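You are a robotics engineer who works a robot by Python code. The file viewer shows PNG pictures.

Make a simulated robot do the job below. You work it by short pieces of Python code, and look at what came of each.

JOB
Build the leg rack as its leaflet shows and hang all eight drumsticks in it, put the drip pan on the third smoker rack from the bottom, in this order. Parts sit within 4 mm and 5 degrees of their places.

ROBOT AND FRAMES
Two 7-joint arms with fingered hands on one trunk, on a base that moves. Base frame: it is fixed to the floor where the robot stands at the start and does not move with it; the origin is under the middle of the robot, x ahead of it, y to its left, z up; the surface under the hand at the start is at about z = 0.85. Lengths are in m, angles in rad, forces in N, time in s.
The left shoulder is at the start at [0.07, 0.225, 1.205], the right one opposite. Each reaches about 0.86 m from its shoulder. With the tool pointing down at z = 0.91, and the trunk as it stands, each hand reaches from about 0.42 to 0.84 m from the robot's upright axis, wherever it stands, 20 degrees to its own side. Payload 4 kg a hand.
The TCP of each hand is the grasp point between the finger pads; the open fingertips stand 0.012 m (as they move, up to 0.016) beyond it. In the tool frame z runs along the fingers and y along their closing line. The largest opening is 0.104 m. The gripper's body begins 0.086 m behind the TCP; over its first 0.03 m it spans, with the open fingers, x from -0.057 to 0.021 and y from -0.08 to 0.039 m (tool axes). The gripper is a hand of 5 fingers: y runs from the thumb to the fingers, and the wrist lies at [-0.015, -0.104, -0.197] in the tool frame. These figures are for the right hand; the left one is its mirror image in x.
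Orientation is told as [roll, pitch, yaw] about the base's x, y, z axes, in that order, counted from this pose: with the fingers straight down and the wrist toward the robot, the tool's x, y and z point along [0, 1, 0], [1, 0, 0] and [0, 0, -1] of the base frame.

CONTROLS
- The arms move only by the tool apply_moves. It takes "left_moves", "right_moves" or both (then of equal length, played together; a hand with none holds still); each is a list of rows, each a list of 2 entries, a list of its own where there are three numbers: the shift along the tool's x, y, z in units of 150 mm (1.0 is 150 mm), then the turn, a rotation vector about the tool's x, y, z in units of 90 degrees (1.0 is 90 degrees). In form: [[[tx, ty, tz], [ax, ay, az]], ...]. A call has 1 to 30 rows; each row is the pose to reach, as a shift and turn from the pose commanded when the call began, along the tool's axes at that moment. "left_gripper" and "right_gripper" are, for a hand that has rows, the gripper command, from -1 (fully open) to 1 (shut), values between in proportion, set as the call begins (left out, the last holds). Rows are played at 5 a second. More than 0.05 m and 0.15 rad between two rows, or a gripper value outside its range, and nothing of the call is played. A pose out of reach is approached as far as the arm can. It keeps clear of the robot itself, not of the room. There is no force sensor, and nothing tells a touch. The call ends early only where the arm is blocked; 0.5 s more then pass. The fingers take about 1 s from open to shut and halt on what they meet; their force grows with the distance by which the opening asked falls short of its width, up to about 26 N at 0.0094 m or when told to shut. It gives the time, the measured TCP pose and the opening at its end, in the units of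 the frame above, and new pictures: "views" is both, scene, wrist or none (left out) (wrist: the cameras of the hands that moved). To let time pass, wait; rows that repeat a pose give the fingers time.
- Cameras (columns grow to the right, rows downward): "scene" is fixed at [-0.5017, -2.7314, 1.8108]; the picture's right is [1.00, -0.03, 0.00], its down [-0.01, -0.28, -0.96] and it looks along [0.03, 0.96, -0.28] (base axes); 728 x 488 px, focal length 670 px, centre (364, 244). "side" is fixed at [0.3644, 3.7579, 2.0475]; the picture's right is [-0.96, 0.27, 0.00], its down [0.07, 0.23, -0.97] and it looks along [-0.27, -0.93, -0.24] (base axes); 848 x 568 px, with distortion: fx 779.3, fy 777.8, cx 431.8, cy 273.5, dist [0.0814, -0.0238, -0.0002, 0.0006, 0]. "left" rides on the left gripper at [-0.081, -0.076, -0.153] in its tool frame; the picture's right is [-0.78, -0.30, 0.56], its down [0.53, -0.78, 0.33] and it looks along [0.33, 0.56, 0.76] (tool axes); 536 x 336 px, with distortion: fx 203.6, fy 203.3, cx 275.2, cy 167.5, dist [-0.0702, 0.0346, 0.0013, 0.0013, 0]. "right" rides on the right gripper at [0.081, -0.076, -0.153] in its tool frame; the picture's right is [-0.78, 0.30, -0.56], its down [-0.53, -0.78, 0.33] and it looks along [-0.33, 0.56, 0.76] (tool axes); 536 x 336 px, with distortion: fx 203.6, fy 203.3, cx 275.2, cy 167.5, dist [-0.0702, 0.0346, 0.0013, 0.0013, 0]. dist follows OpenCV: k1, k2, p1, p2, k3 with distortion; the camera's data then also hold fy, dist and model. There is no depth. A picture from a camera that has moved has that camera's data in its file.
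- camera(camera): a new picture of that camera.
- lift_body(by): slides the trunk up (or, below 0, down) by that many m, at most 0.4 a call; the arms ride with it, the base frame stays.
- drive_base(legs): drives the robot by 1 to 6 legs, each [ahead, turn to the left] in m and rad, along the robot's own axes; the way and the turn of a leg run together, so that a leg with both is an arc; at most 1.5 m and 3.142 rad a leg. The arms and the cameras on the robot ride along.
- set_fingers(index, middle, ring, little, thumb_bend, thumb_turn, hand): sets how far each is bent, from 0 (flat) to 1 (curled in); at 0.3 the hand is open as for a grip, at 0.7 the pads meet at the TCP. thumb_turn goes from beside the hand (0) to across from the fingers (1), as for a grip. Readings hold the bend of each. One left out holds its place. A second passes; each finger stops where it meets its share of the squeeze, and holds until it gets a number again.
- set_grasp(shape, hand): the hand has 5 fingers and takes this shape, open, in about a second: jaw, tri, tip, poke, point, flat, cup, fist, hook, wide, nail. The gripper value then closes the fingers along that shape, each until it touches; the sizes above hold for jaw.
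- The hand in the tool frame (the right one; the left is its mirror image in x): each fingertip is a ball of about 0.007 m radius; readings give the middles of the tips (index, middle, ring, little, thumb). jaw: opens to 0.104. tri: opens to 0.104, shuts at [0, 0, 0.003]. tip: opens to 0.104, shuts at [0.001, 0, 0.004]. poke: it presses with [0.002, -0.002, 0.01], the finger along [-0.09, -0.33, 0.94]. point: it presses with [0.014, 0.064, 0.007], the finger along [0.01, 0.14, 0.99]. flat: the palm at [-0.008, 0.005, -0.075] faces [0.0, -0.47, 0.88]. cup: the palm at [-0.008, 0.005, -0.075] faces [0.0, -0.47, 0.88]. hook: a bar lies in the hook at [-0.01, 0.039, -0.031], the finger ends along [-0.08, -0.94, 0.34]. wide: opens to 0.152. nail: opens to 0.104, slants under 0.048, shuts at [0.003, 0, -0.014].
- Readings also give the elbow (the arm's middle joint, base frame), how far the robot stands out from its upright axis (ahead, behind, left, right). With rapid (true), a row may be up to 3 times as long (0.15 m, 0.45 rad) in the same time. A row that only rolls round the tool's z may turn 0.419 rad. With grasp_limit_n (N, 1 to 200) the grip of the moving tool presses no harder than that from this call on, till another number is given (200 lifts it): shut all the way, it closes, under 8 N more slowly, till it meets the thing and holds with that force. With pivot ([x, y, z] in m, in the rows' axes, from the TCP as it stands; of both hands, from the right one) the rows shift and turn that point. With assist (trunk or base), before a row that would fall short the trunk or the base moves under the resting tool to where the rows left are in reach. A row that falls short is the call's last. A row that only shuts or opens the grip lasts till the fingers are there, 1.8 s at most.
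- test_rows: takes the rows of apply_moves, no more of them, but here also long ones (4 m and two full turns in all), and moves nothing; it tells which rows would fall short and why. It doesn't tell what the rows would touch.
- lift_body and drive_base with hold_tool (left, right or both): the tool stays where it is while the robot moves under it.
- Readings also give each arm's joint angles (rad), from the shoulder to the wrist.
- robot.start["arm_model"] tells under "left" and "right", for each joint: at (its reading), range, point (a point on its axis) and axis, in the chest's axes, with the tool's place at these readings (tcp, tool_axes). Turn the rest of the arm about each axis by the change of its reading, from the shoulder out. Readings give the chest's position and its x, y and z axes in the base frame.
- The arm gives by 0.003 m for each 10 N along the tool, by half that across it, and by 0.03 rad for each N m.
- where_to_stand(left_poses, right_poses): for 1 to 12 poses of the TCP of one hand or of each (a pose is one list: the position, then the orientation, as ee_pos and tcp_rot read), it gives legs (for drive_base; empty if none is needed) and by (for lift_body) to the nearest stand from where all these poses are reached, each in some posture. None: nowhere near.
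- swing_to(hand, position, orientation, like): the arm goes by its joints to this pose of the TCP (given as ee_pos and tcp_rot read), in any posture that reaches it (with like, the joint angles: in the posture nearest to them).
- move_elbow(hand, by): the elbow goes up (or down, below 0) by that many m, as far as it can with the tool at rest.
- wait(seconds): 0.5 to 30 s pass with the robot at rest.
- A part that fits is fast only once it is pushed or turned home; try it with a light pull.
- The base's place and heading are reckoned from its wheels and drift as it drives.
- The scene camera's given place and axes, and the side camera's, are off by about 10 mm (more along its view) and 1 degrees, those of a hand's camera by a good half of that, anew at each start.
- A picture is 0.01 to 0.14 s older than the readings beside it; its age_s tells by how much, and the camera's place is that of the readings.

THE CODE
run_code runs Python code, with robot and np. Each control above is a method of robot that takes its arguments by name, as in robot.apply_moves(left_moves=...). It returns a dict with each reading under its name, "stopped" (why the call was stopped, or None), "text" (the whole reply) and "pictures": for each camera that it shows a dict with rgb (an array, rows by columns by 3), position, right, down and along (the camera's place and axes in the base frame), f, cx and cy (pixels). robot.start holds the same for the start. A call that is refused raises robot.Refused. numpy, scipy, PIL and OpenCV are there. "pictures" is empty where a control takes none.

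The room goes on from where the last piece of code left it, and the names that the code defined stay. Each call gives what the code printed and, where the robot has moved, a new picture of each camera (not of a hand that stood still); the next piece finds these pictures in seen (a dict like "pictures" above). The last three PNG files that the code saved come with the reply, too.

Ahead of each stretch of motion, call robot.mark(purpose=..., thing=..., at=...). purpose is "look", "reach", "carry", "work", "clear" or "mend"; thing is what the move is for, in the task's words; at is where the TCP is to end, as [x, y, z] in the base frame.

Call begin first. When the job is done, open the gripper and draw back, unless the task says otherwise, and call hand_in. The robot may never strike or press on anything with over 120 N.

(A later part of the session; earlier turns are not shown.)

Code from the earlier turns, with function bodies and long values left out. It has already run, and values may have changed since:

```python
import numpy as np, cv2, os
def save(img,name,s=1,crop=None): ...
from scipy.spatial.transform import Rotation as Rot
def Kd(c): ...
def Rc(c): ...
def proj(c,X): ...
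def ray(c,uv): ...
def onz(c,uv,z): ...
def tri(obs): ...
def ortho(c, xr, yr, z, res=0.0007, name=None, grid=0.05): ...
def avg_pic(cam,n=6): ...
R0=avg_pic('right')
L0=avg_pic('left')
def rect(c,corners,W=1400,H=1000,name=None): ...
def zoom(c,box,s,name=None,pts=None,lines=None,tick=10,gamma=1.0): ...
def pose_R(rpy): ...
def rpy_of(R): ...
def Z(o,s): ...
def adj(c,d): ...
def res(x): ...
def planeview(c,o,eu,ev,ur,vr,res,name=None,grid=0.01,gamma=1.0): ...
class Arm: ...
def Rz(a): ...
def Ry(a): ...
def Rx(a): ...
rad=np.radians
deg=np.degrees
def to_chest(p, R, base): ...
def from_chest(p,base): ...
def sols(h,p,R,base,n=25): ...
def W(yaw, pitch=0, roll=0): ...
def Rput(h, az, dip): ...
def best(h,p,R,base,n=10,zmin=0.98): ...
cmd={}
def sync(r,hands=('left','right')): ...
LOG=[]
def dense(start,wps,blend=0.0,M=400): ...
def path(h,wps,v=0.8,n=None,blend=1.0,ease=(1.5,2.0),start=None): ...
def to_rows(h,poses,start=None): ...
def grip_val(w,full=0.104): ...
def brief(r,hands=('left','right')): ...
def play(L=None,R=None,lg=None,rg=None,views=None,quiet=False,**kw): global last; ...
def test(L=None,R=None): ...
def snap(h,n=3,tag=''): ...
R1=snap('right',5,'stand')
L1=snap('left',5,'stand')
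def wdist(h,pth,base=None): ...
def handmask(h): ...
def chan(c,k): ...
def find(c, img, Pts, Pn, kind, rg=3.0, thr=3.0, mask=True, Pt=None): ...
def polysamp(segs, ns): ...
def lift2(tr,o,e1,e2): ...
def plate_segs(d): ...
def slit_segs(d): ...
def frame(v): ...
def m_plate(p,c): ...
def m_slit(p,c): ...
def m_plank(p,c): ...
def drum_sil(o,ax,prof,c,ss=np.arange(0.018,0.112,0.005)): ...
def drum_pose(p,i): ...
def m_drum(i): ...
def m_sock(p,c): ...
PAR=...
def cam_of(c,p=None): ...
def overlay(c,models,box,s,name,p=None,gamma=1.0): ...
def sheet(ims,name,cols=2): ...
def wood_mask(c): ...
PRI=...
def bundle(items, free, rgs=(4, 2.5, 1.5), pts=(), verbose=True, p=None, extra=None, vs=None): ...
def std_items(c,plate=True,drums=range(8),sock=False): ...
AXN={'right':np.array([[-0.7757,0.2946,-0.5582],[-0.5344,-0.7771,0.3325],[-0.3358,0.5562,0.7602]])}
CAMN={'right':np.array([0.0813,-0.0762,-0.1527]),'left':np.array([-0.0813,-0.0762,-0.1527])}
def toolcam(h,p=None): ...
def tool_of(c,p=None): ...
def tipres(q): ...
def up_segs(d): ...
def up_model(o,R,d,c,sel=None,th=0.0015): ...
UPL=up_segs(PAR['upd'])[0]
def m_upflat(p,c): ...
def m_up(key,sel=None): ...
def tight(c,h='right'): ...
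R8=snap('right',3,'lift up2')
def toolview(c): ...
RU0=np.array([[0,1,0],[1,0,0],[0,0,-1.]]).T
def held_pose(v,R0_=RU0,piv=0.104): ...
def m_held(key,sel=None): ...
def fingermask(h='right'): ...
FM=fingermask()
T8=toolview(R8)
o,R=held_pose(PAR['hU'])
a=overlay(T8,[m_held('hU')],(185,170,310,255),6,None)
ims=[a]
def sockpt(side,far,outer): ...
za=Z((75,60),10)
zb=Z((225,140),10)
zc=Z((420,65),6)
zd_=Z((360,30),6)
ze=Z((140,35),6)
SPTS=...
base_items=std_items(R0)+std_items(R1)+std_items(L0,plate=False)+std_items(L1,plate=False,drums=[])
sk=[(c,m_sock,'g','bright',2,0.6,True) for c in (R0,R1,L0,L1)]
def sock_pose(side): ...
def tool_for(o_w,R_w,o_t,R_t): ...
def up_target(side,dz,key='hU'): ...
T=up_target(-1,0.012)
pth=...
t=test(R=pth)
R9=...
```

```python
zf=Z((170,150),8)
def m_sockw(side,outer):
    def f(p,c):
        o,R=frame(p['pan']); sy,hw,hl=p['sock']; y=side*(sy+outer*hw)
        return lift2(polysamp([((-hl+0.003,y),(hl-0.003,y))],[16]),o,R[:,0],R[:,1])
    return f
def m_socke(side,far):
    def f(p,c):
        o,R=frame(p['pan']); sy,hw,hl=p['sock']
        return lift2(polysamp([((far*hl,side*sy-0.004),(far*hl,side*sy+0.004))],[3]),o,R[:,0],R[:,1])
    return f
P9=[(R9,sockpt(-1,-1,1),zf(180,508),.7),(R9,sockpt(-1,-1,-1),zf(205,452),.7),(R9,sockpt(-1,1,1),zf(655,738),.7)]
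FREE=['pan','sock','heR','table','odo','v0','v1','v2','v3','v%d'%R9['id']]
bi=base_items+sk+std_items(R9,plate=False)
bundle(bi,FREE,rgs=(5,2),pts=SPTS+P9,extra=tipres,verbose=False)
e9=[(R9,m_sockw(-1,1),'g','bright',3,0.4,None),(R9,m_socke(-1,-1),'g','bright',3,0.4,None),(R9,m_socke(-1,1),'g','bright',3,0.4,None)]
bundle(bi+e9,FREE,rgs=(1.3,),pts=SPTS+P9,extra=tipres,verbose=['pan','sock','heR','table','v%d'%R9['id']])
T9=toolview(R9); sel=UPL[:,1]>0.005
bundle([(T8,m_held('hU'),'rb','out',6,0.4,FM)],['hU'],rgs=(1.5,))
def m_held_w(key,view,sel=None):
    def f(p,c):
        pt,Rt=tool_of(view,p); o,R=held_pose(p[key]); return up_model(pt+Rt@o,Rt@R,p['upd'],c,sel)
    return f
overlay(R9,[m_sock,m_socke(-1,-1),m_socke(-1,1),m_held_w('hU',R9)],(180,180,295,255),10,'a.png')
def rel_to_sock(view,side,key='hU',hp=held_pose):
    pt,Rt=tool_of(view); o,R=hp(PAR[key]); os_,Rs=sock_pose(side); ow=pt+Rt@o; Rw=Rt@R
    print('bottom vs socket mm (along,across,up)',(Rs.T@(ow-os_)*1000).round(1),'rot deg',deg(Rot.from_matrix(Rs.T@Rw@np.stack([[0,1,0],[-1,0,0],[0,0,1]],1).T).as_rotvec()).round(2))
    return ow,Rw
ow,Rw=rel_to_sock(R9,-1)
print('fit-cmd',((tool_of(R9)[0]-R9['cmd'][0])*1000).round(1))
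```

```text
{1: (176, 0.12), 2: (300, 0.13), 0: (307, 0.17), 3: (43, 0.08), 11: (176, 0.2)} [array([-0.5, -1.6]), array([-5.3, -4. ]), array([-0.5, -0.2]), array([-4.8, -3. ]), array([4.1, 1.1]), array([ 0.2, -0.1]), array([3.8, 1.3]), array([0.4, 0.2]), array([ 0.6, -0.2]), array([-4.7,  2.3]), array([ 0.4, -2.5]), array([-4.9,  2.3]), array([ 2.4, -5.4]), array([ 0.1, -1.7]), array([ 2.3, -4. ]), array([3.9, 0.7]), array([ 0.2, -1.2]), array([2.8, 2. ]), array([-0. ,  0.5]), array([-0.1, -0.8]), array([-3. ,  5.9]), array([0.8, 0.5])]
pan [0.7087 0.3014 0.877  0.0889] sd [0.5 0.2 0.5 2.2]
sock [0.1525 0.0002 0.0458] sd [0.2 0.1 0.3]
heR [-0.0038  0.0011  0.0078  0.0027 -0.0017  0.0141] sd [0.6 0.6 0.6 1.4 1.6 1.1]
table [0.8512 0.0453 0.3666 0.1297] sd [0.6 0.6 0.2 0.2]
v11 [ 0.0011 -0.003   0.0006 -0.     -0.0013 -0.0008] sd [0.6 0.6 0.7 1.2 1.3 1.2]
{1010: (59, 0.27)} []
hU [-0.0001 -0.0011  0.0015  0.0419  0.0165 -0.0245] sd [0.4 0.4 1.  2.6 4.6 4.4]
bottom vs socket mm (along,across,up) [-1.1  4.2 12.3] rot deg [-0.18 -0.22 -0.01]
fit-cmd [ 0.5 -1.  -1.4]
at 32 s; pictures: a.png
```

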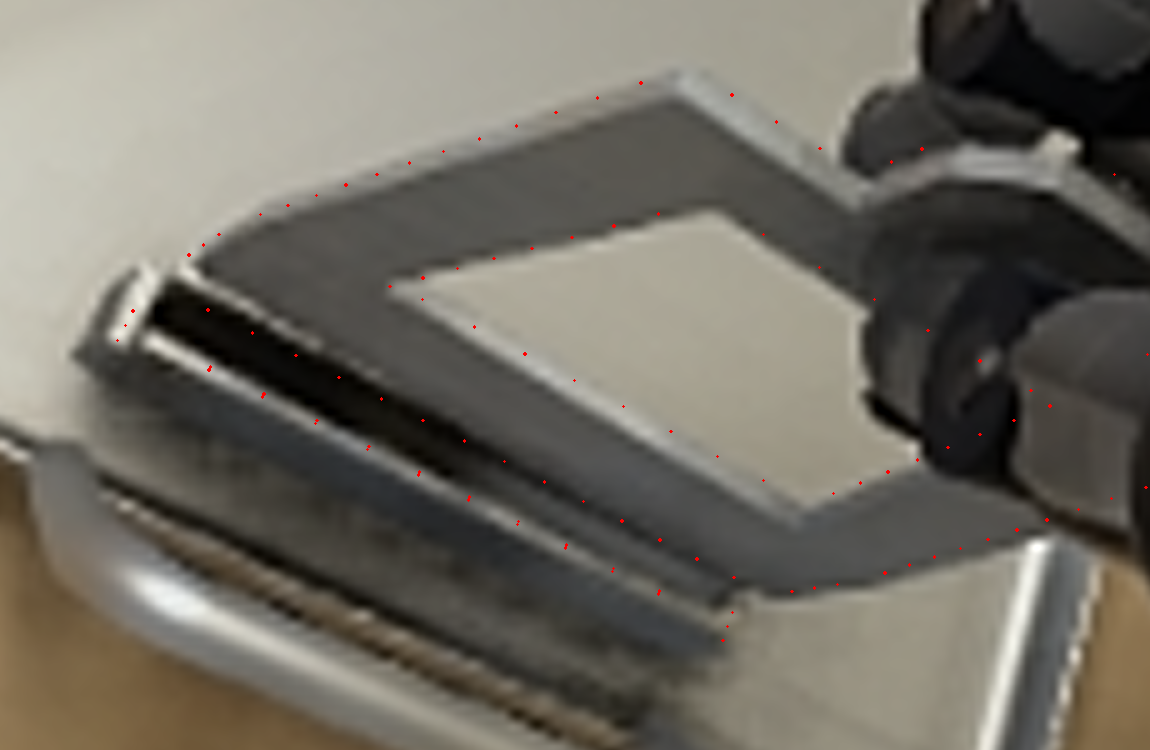

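```python
PAR['sock']=np.array([0.1476,0.0046,0.0465]); PRI['sock']=(PAR['sock'].copy(),np.array([.0007,.0002,.0005])); PAR['pan']=np.array([0.7076,0.3014,0.8765,0.0862])
bi=base_items+std_items(R9,plate=False)
bundle(bi,FREE+['heL'],rgs=(2,),pts=SPTS+P9,extra=tipres,verbose=False)
bundle(bi+sk+e9,FREE+['heL'],rgs=(1.2,),pts=SPTS+P9,extra=tipres,verbose=['pan','sock','heR','heL','table','v%d'%R9['id']])
sheet([zoom(R8,(190,195,265,245),10,tick=0),zoom(R9,(190,195,265,245),10,tick=0,gamma=0.6),overlay(T8,[m_held('hU')],(190,195,265,245),10,None),overlay(R9,[m_sock,m_socke(-1,-1),m_socke(-1,1)],(190,195,265,245),10,None,gamma=0.6)],'a.png')
```

```text
{1: (175, 0.13), 2: (298, 0.13), 0: (297, 0.16), 3: (23, 0.06), 11: (169, 0.2)} [array([-0.7, -1.1]), array([-0.2, -0.4]), array([-0.5,  0.1]), array([-0.5,  0. ]), array([ 0.5, -0.6]), array([-0.,  0.]), array([ 0.6, -0.6]), array([0.2, 0.2]), array([-0.2,  0.9]), array([-0.6,  0. ]), array([-0.4, -1.2]), array([ 0.6, -0. ]), array([-1.4, -1.7]), array([ 0.3, -1.3]), array([-1.1, -0.8]), array([-0.4, -1.5]), array([-0. , -0.8]), array([-0.8, -0.2]), array([-0.2,  0.7]), array([-0.2, -0.8]), array([ 0.3, -0.6]), array([1. , 0.6])]
pan [0.7085 0.3015 0.8761 0.0902] sd [0.5 0.2 0.5 2. ]
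sock [0.1478 0.0047 0.0461] sd [0.2 0.1 0.2]
heR [-0.004   0.0011  0.0077  0.0025 -0.0021  0.014 ] sd [0.6 0.6 0.7 1.4 1.6 1.2]
table [0.8518 0.0453 0.3666 0.1295] sd [0.6 0.6 0.3 0.2]
v11 [ 0.0009 -0.003   0.0006 -0.0002 -0.0012 -0.0011] sd [0.6 0.6 0.7 1.2 1.3 1.2]
heL [-0.0042 -0.001   0.0009  0.0097  0.0036 -0.0029] sd [1.1 1.  1.1 2.3 3.1 2.1]
at 32 s; pictures: a.png
```

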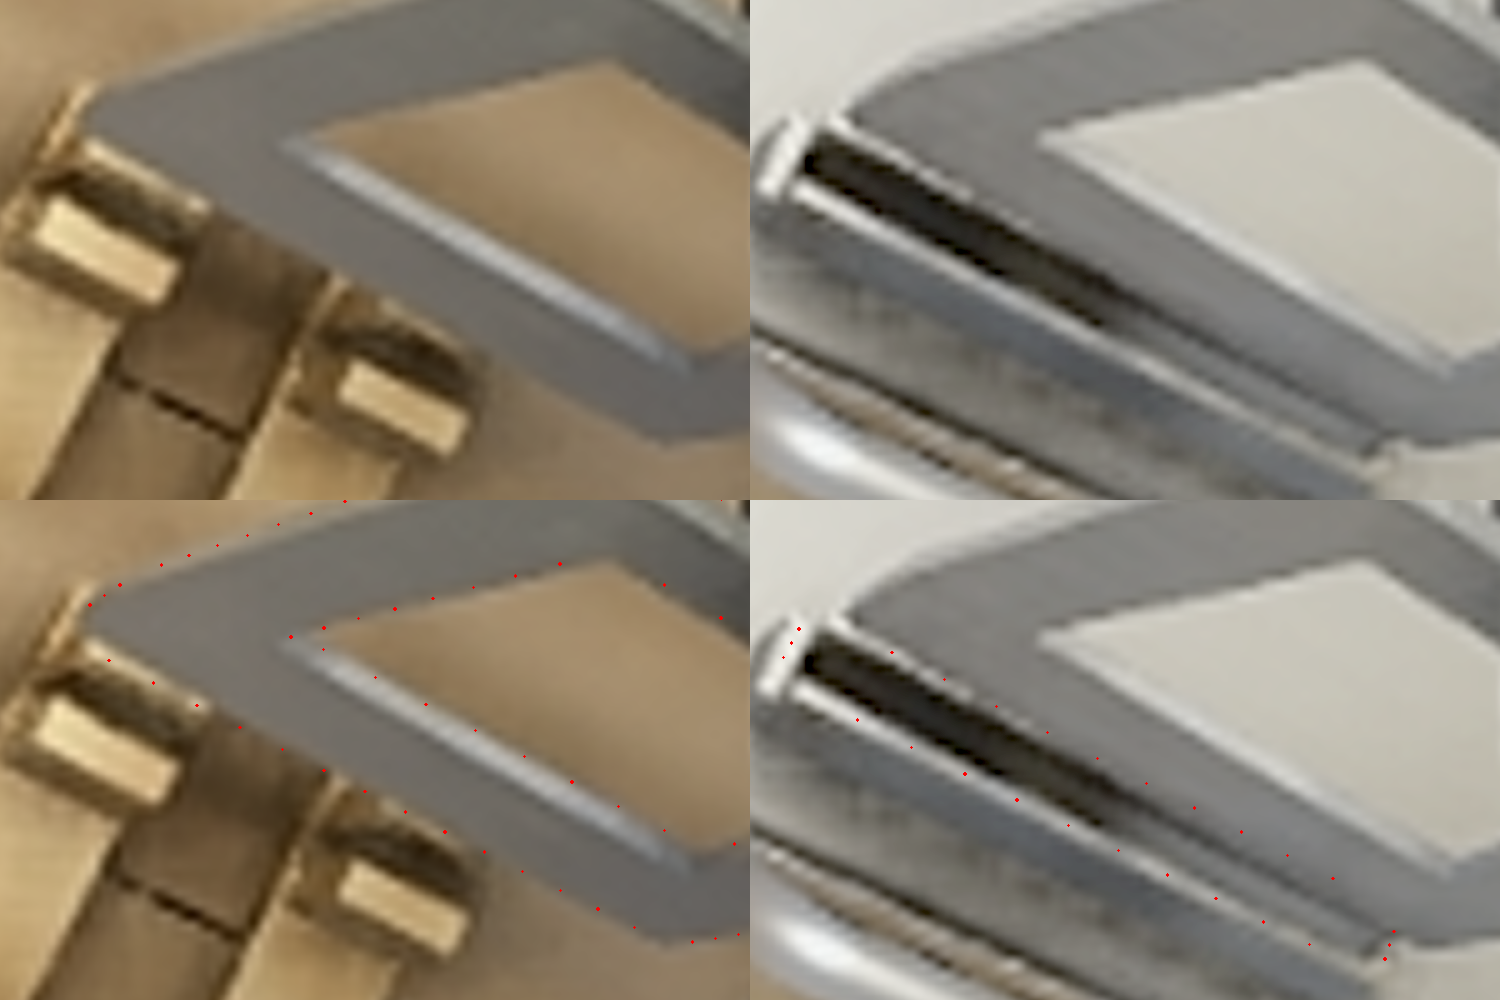

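```python
def up_front(o,R,d,c,sel=None):
    A,Bn,T=lift2(up_segs(d),o,R[:,1],R[:,2]); off=np.sign((c['position']-o)@R[:,0])*0.0015*R[:,0]
    out=[A+off,Bn+off,T+off]; return out if sel is None else [x[sel] for x in out]
def m_heldf(key,sel=None): return lambda p,c: up_front(*held_pose(p[key]),p['upd'],c,sel)
bot=UPL[:,1]<0.001; botfar=bot&(UPL[:,0]<0.015)
PRI['hU']=(np.array([0,-0.0011,0.0036,0.03,0.02,0]),np.array([.003,.0007,.003,.1,.1,.1]))
bundle([(T9,m_heldf('hU',~bot),'g','out',5,0.4,FM),(T9,m_heldf('hU',botfar),'g','in',3,0.4,FM)],['hU'],rgs=(2.5,1.5))
ow,Rw=rel_to_sock(R9,-1)
print('fit-cmd',((tool_of(R9)[0]-R9['cmd'][0])*1000).round(1))
overlay(T9,[m_heldf('hU')],(185,180,295,245),9,'a.png',gamma=0.6)
```

```text
{1011: (51, 0.16)} []
hU [-0.0004 -0.0021  0.0015  0.0188  0.0117  0.0168] sd [0.5 0.5 1.2 2.7 4.4 5.7]
bottom vs socket mm (along,across,up) [-0.4  0.9 13.1] rot deg [ 1.17 -0.45 -2.44]
fit-cmd [ 0.3 -1.  -1.5]
at 32 s; pictures: a.png
```

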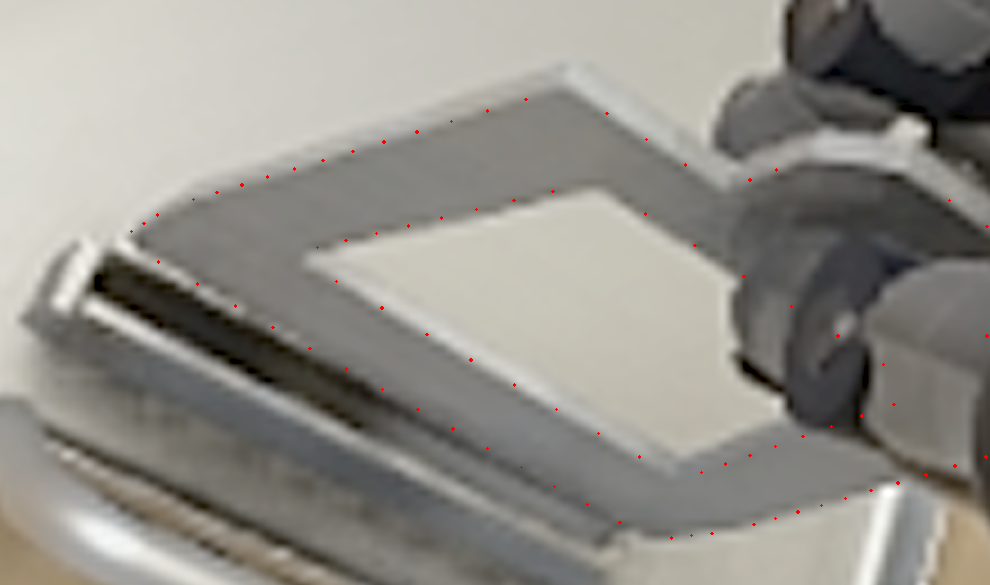

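```python
def corrected(view,T):
    pt,Rt=tool_of(view); p0,R0_=view['cmd']; dRm=R0_@Rt.T
    return T[0]+(p0-pt),dRm@T[1]
T=corrected(R9,up_target(-1,0.002))
r=play(R=path('right',[T],n=3)); print(r['right_fingertips'])
R10=snap('right',4,'at sockR'); R10['id']=len(LOG)-1
T10=toolview(R10)
bundle(std_items(R10,plate=False),['v%d'%R10['id']],rgs=(4,2),verbose=False)
e10=[(R10,)+x[1:] for x in e9]
bundle(std_items(R10,plate=False)+e10,['v%d'%R10['id']],rgs=(1.5,))
bundle([(T10,m_heldf('hU',~bot),'g','out',5,0.4,FM),(T10,m_heldf('hU',botfar),'g','in',3,0.4,FM)],['hU'],rgs=(2.5,1.5))
ow,Rw=rel_to_sock(R10,-1)
zoom(R10,(185,180,295,250),9,'a.png',gamma=0.6,tick=0)
```

```text
t 33.3 stopped None chest [0.1309, 0.2701, 1.3432] base [0.1272, 0.2723, 0.049]
  right pos [0.7217, 0.1537, 0.9838] err mm [ 0.9 -3.6 -1.3] deg [-0.3 -0.2 -0.3] w 0.0001 q [0.923, 0.508, -0.874, 1.173, 1.541, -1.368, -1.23] elb [0.4616, -0.0875, 1.1743]
[[0.0094, 0.0061, 0.0047], [-0.0095, 0.0057, 0.004], [-0.0252, -0.0046, -0.0658], [-0.0365, -0.0052, -0.07], [0.0002, -0.008, 0.0034]]
{12: (168, 0.23)} []
v12 [ 0.0016 -0.0021 -0.0002 -0.0014 -0.0007 -0.002 ] sd [0.3 0.3 0.3 0.8 1.2 0.8]
{1012: (54, 0.52)} []
hU [-0.0002 -0.0025  0.0007  0.0071 -0.0004  0.0145] sd [0.5 0.5 1.3 3.  4.9 6.1]
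bottom vs socket mm (along,across,up) [0.3 0.5 3.4] rot deg [ 0.66 -1.   -0.03]
at 33 s; pictures: scene, right, side, a.png
```

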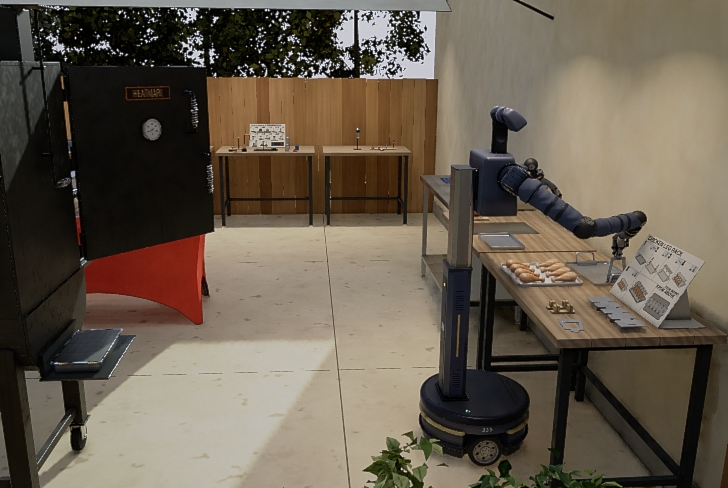

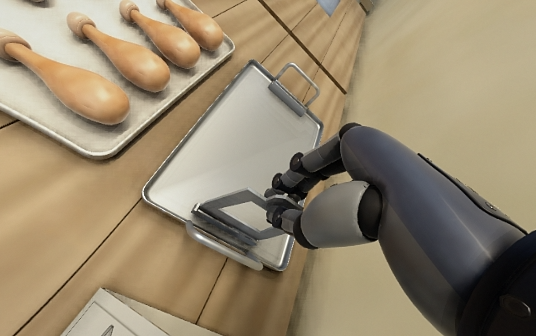

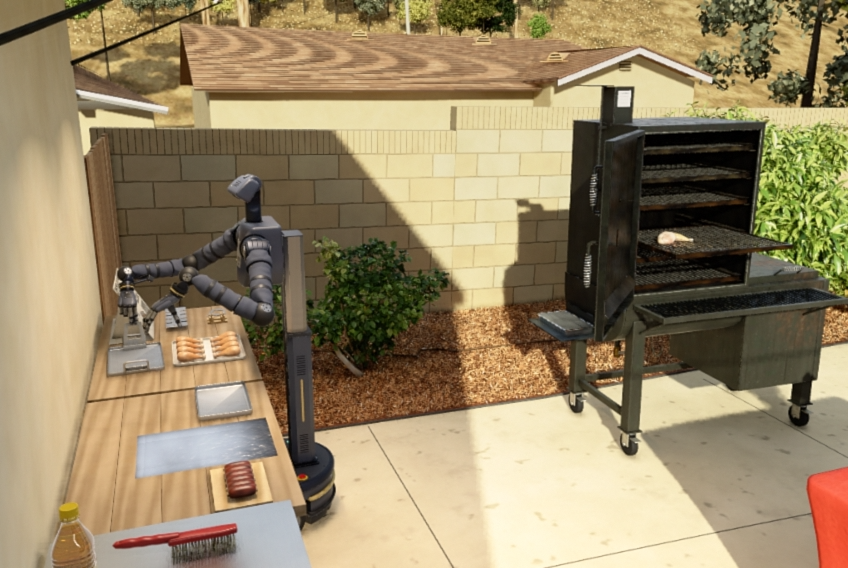

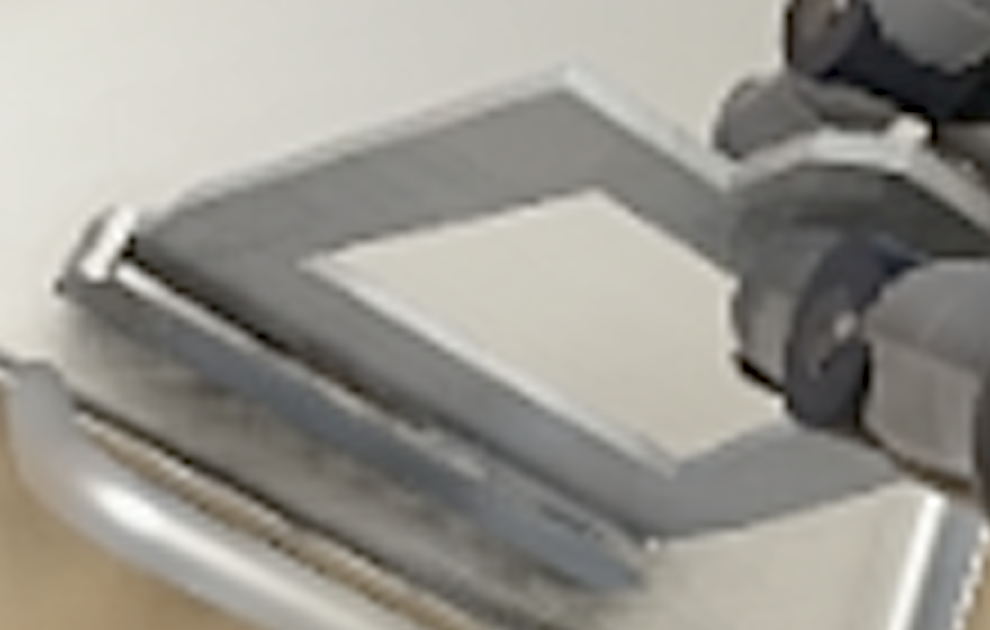

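```python
robot.mark(purpose='work',thing='upright pushed home in the right socket',at=list(map(float,cmd['right'][0]+[0,0,-0.026])))
def shift(a,b,box):
    x0,y0,x1,y1=box; A=cv2.GaussianBlur(chan(a,'g'),(0,0),0.8); B=cv2.GaussianBlur(chan(b,'g'),(0,0),0.8)
    tpl=cv2.resize(A[y0:y1,x0:x1],None,fx=4,fy=4,interpolation=cv2.INTER_CUBIC); sr=cv2.resize(B[y0-8:y1+8,x0-8:x1+8],None,fx=4,fy=4,interpolation=cv2.INTER_CUBIC)
    m=cv2.matchTemplate(sr,tpl,cv2.TM_CCOEFF_NORMED); _,v,_,l=cv2.minMaxLoc(m); return np.array(l)/4-8,round(v,2)
p0,Rr=cmd['right']
r=play(R=path('right',[(p0+[0,0,-0.012],Rr)],n=3),quiet=True)
Ra=snap('right',2,'in sockR'); Ra['id']=len(LOG)-1
s1=shift(R10,Ra,(236,183,262,208)); s2=shift(R10,Ra,(245,218,268,235)); print(s1,s2)
if np.abs(s1[0]).max()<=1.0 and np.abs(s2[0]).max()<=1.5:
    r=play(R=path('right',[(p0+[0,0,-0.0275],Rr)],n=4))
    Rb=snap('right',3,'home sockR'); Rb['id']=len(LOG)-1
    print(shift(R10,Rb,(236,183,262,208)),shift(R10,Rb,(245,218,268,235)),r['right_fingertips'])
    sheet([zoom(c,(185,170,305,260),6,gamma=0.6,tick=0) for c in (Ra,Rb)],'a.png')
else: zoom(Ra,(185,170,305,260),8,'a.png',gamma=0.6,tick=0)
```

```text
(array([0.25, 0.5 ]), 1.0) (array([0.5 , 0.75]), 0.98)
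t 35.3 stopped None chest [0.1308, 0.2698, 1.3417] base [0.1272, 0.2723, 0.049]
  right pos [0.7216, 0.1561, 0.9616] err mm [ 0.8 -1.2  4. ] deg [-0.1 -0.5 -0.3] w 0.0001 q [0.899, 0.485, -0.876, 1.126, 1.531, -1.337, -1.276] elb [0.4621, -0.0791, 1.1639]
(array([1.75, 0.25]), 0.99) (array([0.75, 1.  ]), 0.93) [[0.0089, 0.0055, 0.0041], [-0.0095, 0.0057, 0.004], [-0.0252, -0.0046, -0.0658], [-0.0365, -0.0052, -0.07], [-0.0014, -0.0087, 0.0035]]
at 35 s; pictures: scene, right, side, a.png
```

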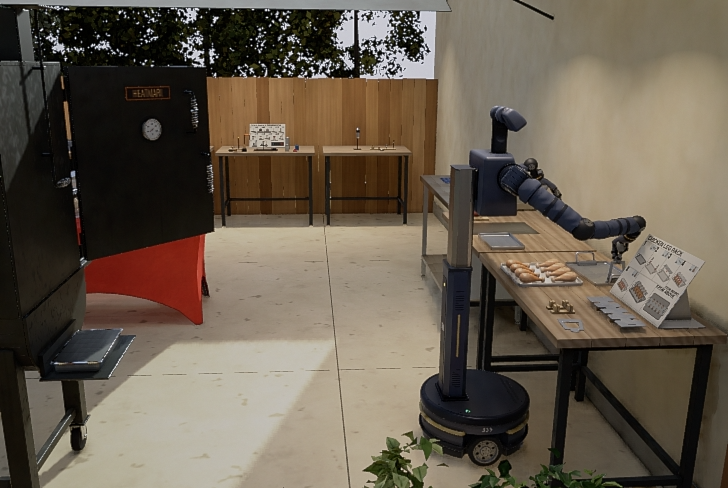

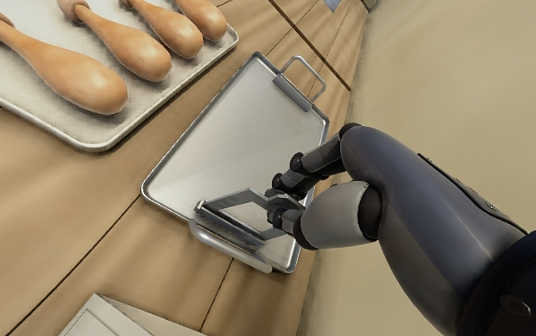

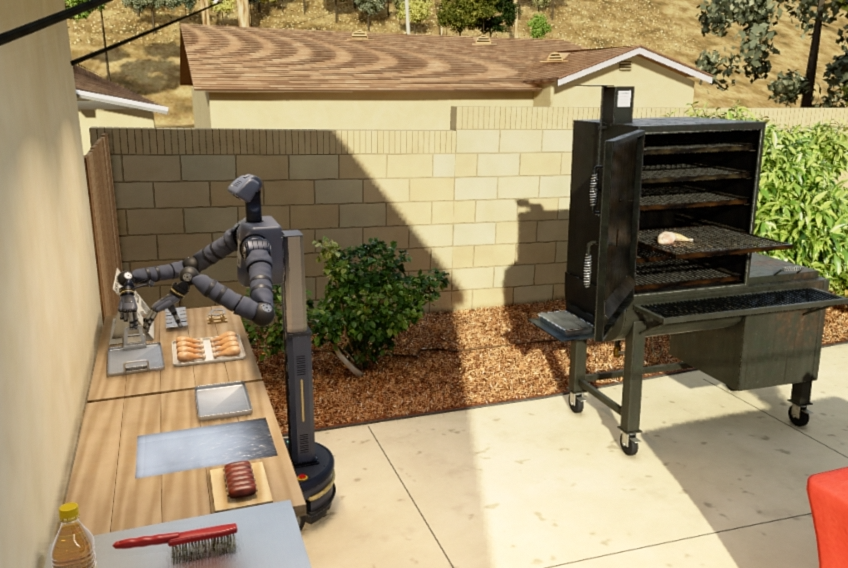

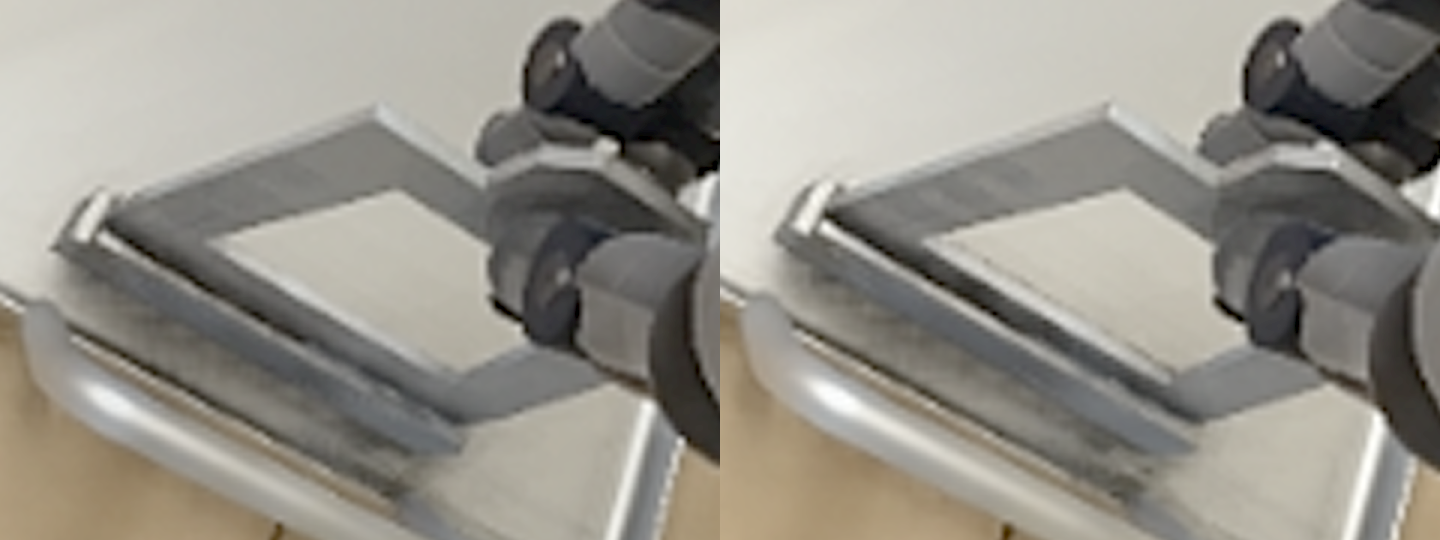

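```python
bundle(std_items(Rb,plate=False),['v%d'%Rb['id']],rgs=(5,2,1.5),verbose=False,vs=np.array([.002]*3+[.004]*3))
Tb=toolview(Rb); up=UPL[:,1]>0.035
bundle([(Tb,m_heldf('hU',up),'g','out',5,0.4,FM)],['hU'],rgs=(2.5,1.5),verbose=False)
ow,Rw=rel_to_sock(Rb,-1); print(ow)
robot.mark(purpose='clear',thing='upright in the right socket',at=list(map(float,p0+[0,0,0.04])))
r=play(R=[(p0+[0,0,-0.024],Rr)]*2,rg=grip_val(0.03),quiet=True)
print(r['right_fingertips'])
r=play(R=path('right',[(p0+[0,0,0.045],Rr)],v=0.45))
Rc_=snap('right',3,'above upR'); Rc_['id']=len(LOG)-1
zoom(Rc_,(150,150,300,270),7,'a.png',gamma=0.7,tick=0)
```

```text
bottom vs socket mm (along,across,up) [ -3.9  -6.3 -19.2] rot deg [-4.96  2.58  0.55]
[0.7185 0.1476 0.8569]
[[0.0094, 0.0122, 0.004], [-0.0093, 0.0131, 0.0024], [-0.025, -0.0051, -0.0648], [-0.0376, -0.006, -0.0702], [-0.0008, -0.0153, 0.0024]]
t 37.8 stopped None chest [0.1321, 0.2701, 1.3436] base [0.1272, 0.2723, 0.049]
  right pos [0.7205, 0.1544, 1.0289] err mm [-0.3 -2.9 -1.2] deg [-0.3 -0.2 -0.1] w 0.0321 q [0.977, 0.536, -0.867, 1.246, 1.566, -1.421, -1.148] elb [0.4693, -0.0955, 1.1881]
at 38 s; pictures: scene, right, side, a.png
```

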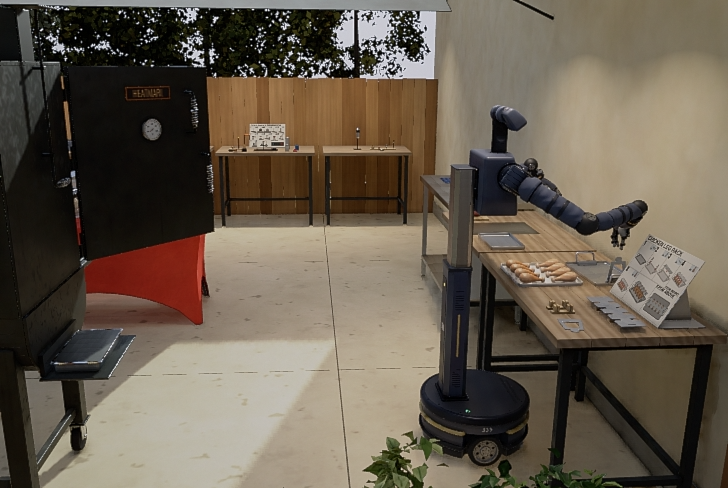

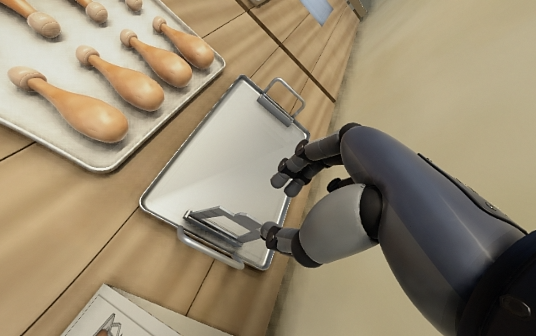

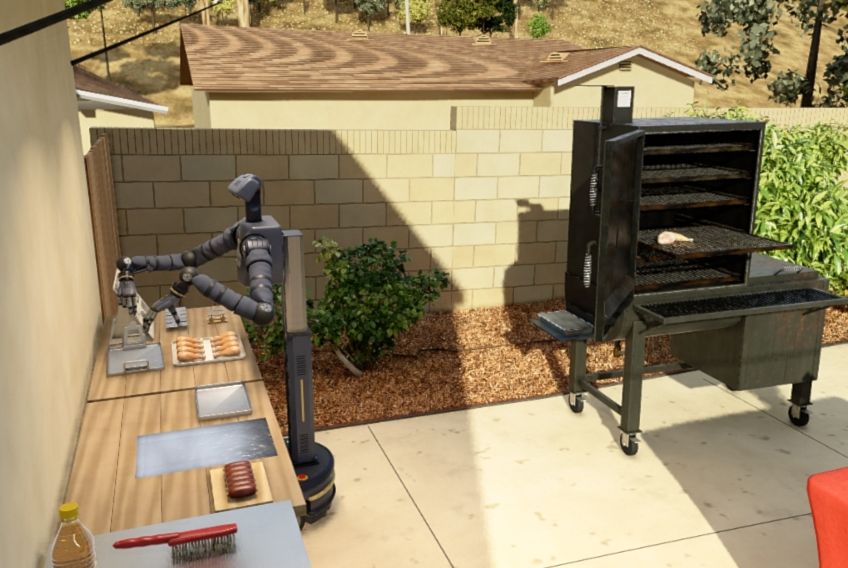

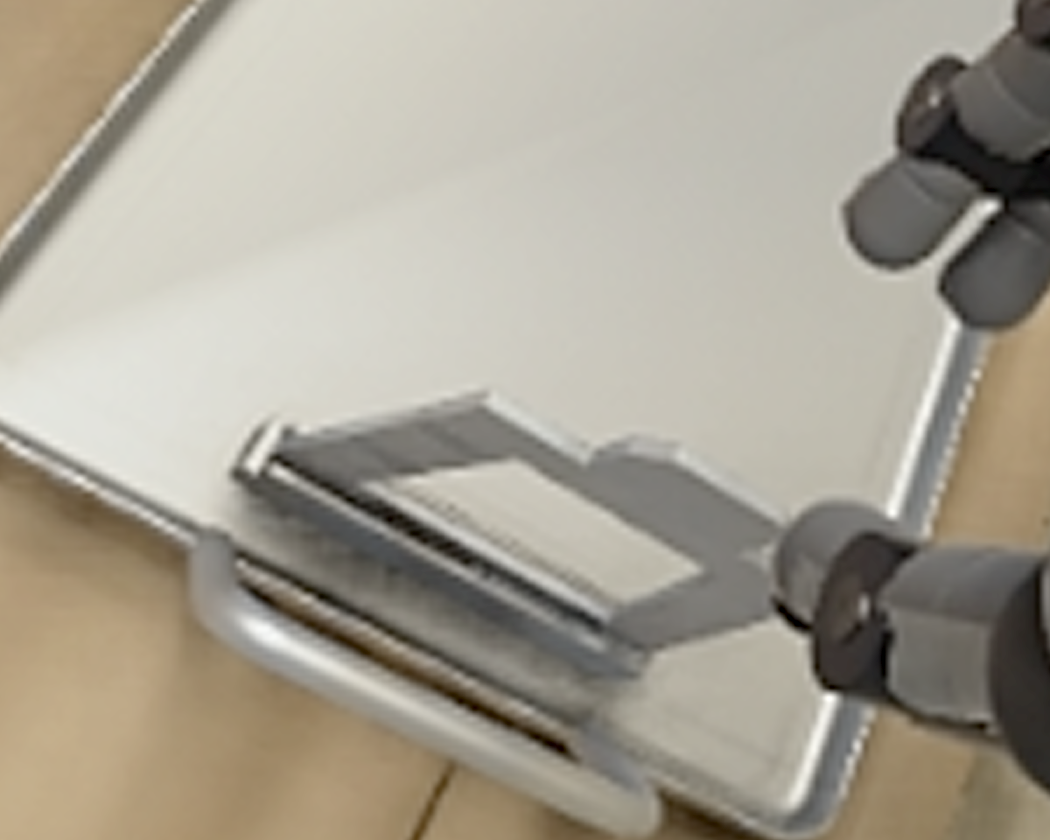

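```python
def up_in_sock(p,side):
    v=p['uR' if side<0 else 'uL']; o,Rs=frame(p['pan']); o=o+Rs@[v[0],side*p['sock'][0]+v[1],v[2]]
    return o,Rs@Rx(v[3])@Ry(v[4])@np.array([[0,1,0],[-1,0,0],[0,0,1.]]).T
def m_upS(side,sel=None,front=True): return lambda p,c: (up_front if front else up_model)(*up_in_sock(p,side),p['upd'],c,sel)
for k in ('uR','uL'): PAR[k]=np.array([0,0,-0.021,0,0.]); PRI[k]=(PAR[k].copy(),np.array([.0007,.0005,.005,.05,.01]))
vc='v%d'%Rc_['id']
bundle(std_items(Rc_,plate=False),[vc],rgs=(5,2),verbose=False)
ec=[(Rc_,)+x[1:] for x in e9]
bundle(std_items(Rc_,plate=False)+ec,[vc],rgs=(1.3,),verbose=False)
bundle(std_items(Rc_,plate=False)+ec+[(Rc_,m_upS(-1,up),'g','out',5,0.4,True)],[vc,'uR'],rgs=(3,1.5))
overlay(Rc_,[m_upS(-1),m_sock],(175,195,275,255),9,'a.png',gamma=0.7)
x,y,yaw=PAR['uflat']; uz=np.array([np.cos(yaw),np.sin(yaw),0]); ub=np.array([x,y,0.8515])
print(deg(yaw),'top bar mid',ub+0.1095*uz,'bottom bar mid',ub+0.0147*uz,'tab',ub+0.112*uz)
for z in (1.343,1.25):
    b=(0.1305,0.27,0.051,z)
    print(z,'top,thumb at tab',best('right',ub+0.1095*uz+[0,0,0.01],W(deg(yaw)+180),b,12))
    print(z,'top,index at tab',best('right',ub+0.1095*uz+[0,0,0.01],W(deg(yaw)),b,12))
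    print(z,'bottom,thumb in window',best('right',ub+0.0147*uz+[0,0,0.01],W(deg(yaw)+180),b,12))
    print(z,'bottom,index in window',best('right',ub+0.0147*uz+[0,0,0.01],W(deg(yaw)),b,12))
    print(z,'across',best('right',ub+0.09*uz+[0,0,0.01],W(deg(yaw)+90),b,12))
```

```text
{15: (230, 0.21)} []
v15 [-0.0002 -0.0012  0.0002 -0.0006 -0.0005 -0.003 ] sd [0.4 0.4 0.4 0.9 1.2 0.8]
uR [ 0.0007 -0.0009 -0.0185  0.      0.0012] sd [0.5 0.4 1.2 5.  6.1]
-97.98841704527138 top bar mid [ 0.3498 -0.3847  0.8515] bottom bar mid [ 0.363  -0.2909  0.8515] tab [ 0.3495 -0.3872  0.8515]
1.343 top,thumb at tab (0.45, array([-0.22,  1.18, -0.16,  0.58, -1.04,  1.55,  0.61]), array([ 0.22, -0.26,  1.21]))
1.343 top,index at tab (0.42, array([ 0.85,  1.64, -1.99,  1.69,  0.58, -0.87,  2.59]), array([ 0.22, -0.28,  1.34]))
1.343 bottom,thumb in window (0.83, array([-0.32,  1.54, -0.79,  1.21, -0.31,  1.02,  0.58]), array([ 0.23, -0.28,  1.32]))
1.343 bottom,index in window (0.41, array([-0.26,  0.01,  0.86,  1.93, -0.32, -1.38,  0.96]), array([0.14, 0.03, 1.02]))
1.343 across (0.7, array([-0.34,  0.33,  1.24,  1.46,  0.98, -1.31, -1.05]), array([ 0.12, -0.08,  1.05]))
1.25 top,thumb at tab (0.65, array([-0.37,  1.67, -0.84,  0.94, -0.13,  1.36,  0.45]), array([ 0.25, -0.28,  1.26]))
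1.25 top,index at tab (0.58, array([ 1.17,  1.93, -1.99,  1.91,  0.68, -1.06,  2.23]), array([ 0.13, -0.27,  1.28]))
1.25 bottom,thumb in window (0.76, array([ 0.18,  1.81, -1.28,  1.44, -0.25,  1.04,  0.61]), array([ 0.22, -0.28,  1.31]))
1.25 bottom,index in window (0.35, array([ 1.28,  1.87, -2.09,  2.16,  0.6 , -1.32,  2.44]), array([ 0.15, -0.28,  1.26]))
1.25 across (0.62, array([-0.15,  1.95, -1.44,  1.68,  1.45,  0.66,  0.45]), array([ 0.25, -0.26,  1.35]))
at 38 s; pictures: a.png
```

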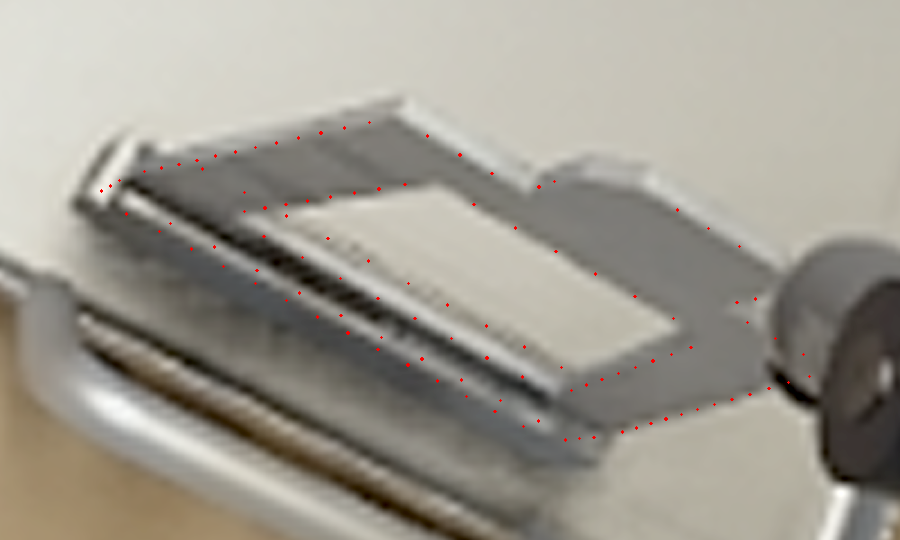

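```python
mid=ub+0.1095*uz; YU=deg(yaw)+180
robot.mark(purpose='mend',thing='fallen upright, picked up from the table',at=list(map(float,mid+[0,0,0.006])))
pth=path('right',[([0.61,0.07,1.05],W(92)),([0.45,-0.25,0.97],W(YU)),(mid+[0,0,0.06],W(YU))],blend=2)
t=test(R=pth+path('right',[(mid+[0,0,0.005],W(YU))],start=pth[-1])); print(t.split('\n')[0])
if 'short' not in t:
    r=robot.set_grasp(shape='nail',hand='right'); last=r; print(r['right_fingertips'])
    r=play(R=pth,rg=grip_val(0.045)); print(r['right_fingertips'],r['right_bend'])
    Rd=snap('right',3,'over flat'); Rd['id']=len(LOG)-1
    overlay(Rd,[m_upflat],(160,110,360,300),5,'a.png')
```

```text
every row is in reach
[[0.0004, 0.0581, 0.0019], [-0.0093, -0.0032, -0.0457], [-0.0251, -0.0071, -0.0547], [-0.0359, -0.0084, -0.0612], [0.0005, -0.0596, 0.0017]]
t 43.0 stopped None chest [0.132, 0.2701, 1.3431] base [0.1272, 0.2723, 0.049]
  right pos [0.3505, -0.3876, 0.911] err mm [ 0.7 -2.9 -0.5] deg [ 0.   0.2 -0.1] w 0.0444 q [0.07, 1.504, -1.145, 0.789, 2.838, -1.388, -2.651] elb [0.2403, -0.2815, 1.3082]
[[0.001, 0.0299, -0.0145], [-0.0085, -0.0037, -0.0463], [-0.0251, -0.0071, -0.0547], [-0.0371, -0.0075, -0.0619], [0.0012, -0.0299, -0.0148]] [0.62, 0.93, 0.95, 0.96, 0.4, 1.0]
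at 43 s; pictures: scene, right, side, a.png
```

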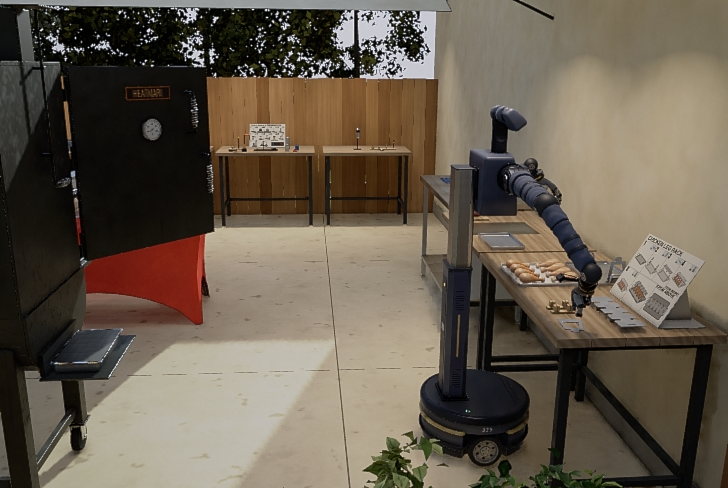

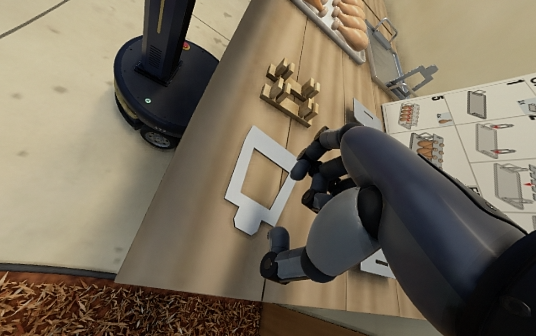

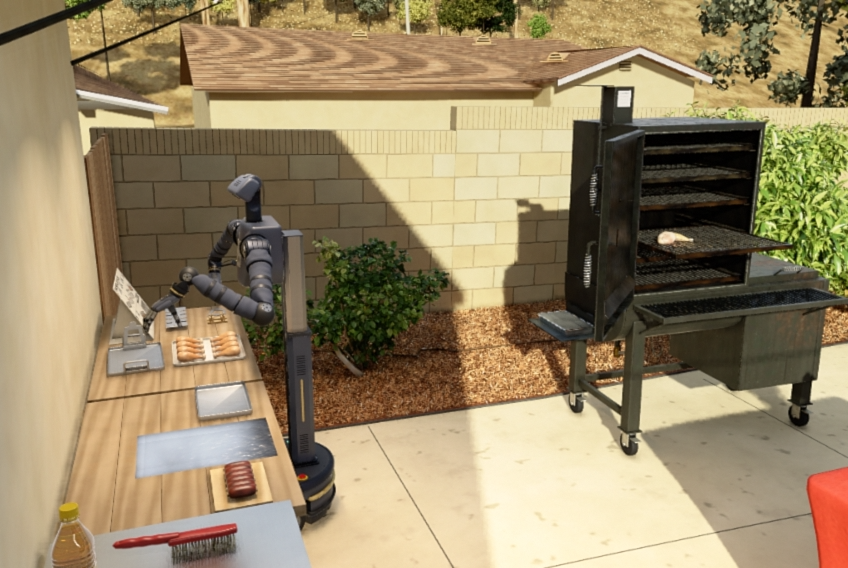

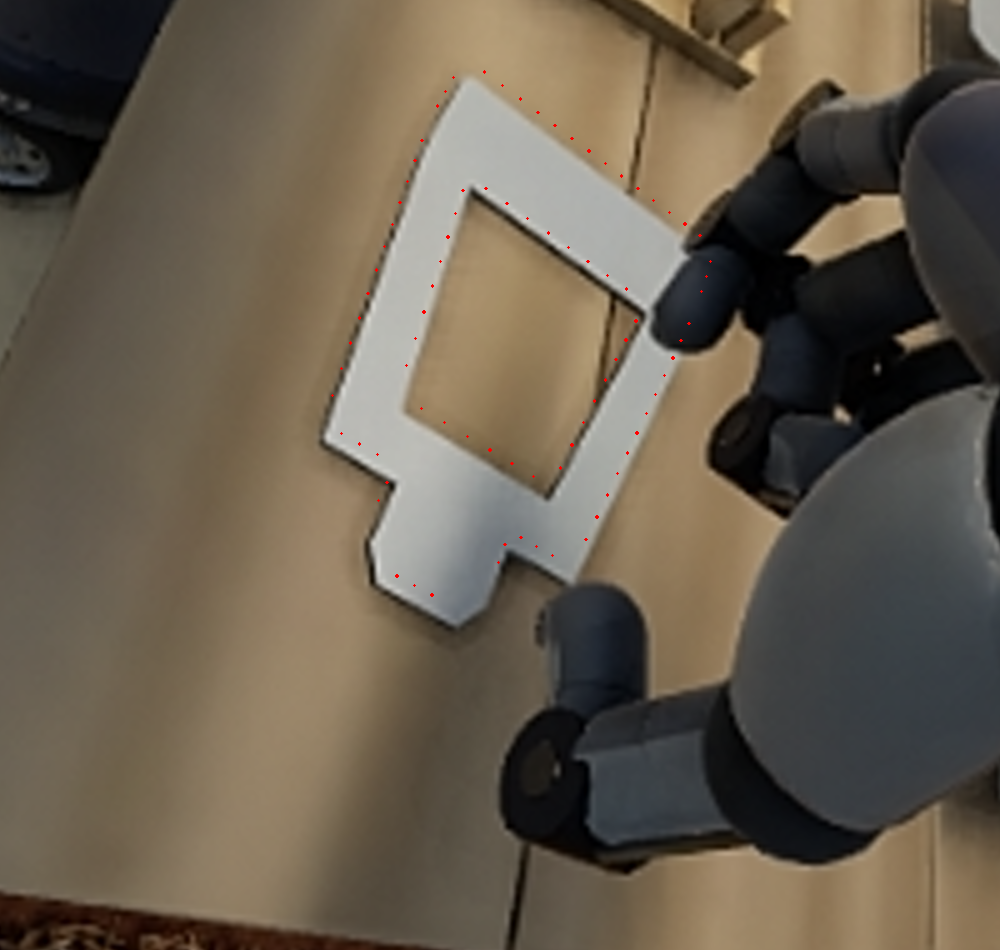

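```python
vd='v%d'%Rd['id']
bundle(std_items(Rd,drums=[])+[(Rd,m_upflat,'rb','out',6,0.5,True)],[vd],rgs=(6,3,1.5),vs=np.array([.002]*3+[.003]*3))
pt,Rt=tool_of(Rd); print('fit-cmd',((pt-Rd['cmd'][0])*1000).round(1),deg(Rot.from_matrix(Rt@Rd['cmd'][1].T).as_rotvec()).round(2))
print(proj(toolcam('right'),Rd['tips'][[0,4]]),Z((160,110),5)(690,315),Z((160,110),5)(598,625))
Rg=W(YU); pg=mid+[0,0,-0.0065]
axr=np.cross(uz,[0,0,1.]); piv=ub
def erect(a,pg=pg):
    Q=Rot.from_rotvec(axr*rad(a)).as_matrix(); return piv+Q@(pg-piv),Q@Rg
pe,Re=erect(90); print(pe,Re)
oL,Rs=sock_pose(1)
Rp=np.stack([Rs[:,0],-Rs[:,2],Rs[:,1]],1)
wps=[(pg,Rg)]+[erect(a) for a in (30,60,90)]+[(pe+[0,0,0.09],Re),([0.55,-0.18,1.06],Rz(rad(50))@Re),([0.66,0.05,1.08],Rz(rad(100))@Re),([0.69,0.3,1.05],Rz(rad(155))@Re),(oL+[0,0,0.13],Rp),(oL+[0,0,0.09],Rp)]
pth=path('right',wps,n=30); print(wdist('right',pth).round(2)); print(test(R=pth))
```

```text
{16: (111, 0.23)} []
v16 [-0.0007 -0.0035  0.0011 -0.0004 -0.0021 -0.0001] sd [0.5 0.5 0.5 1.9 1.6 1.2]
fit-cmd [-0.2  0.6 -1.6] [ 0.08  0.16 -0.23]
[[297.3529 173.1707]
 [277.6311 236.5065]] (297.6, 172.6) (279.2, 234.6)
[ 0.3641 -0.2827  0.961 ] [[-0.9903  0.     -0.139 ]
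 [ 0.139   0.     -0.9903]
 [-0.     -1.     -0.    ]]
[0.61 0.6  0.55 0.5  0.45 0.41 0.38 0.37 0.36 0.34 0.3  0.29 0.29 0.29 0.29 0.28 0.28 0.28 0.29 0.3  0.31 0.33 0.35 0.38 0.41 0.45 0.5  0.55 0.59
 0.59]
every row is in reach
right fingertips at the last pose, as now bent (base frame): [[0.698, 0.433, 0.935], [0.691, 0.399, 0.969], [0.676, 0.389, 0.972], [0.664, 0.381, 0.973], [0.698, 0.432, 0.995]]
at 43 s; pictures: scene, side
```

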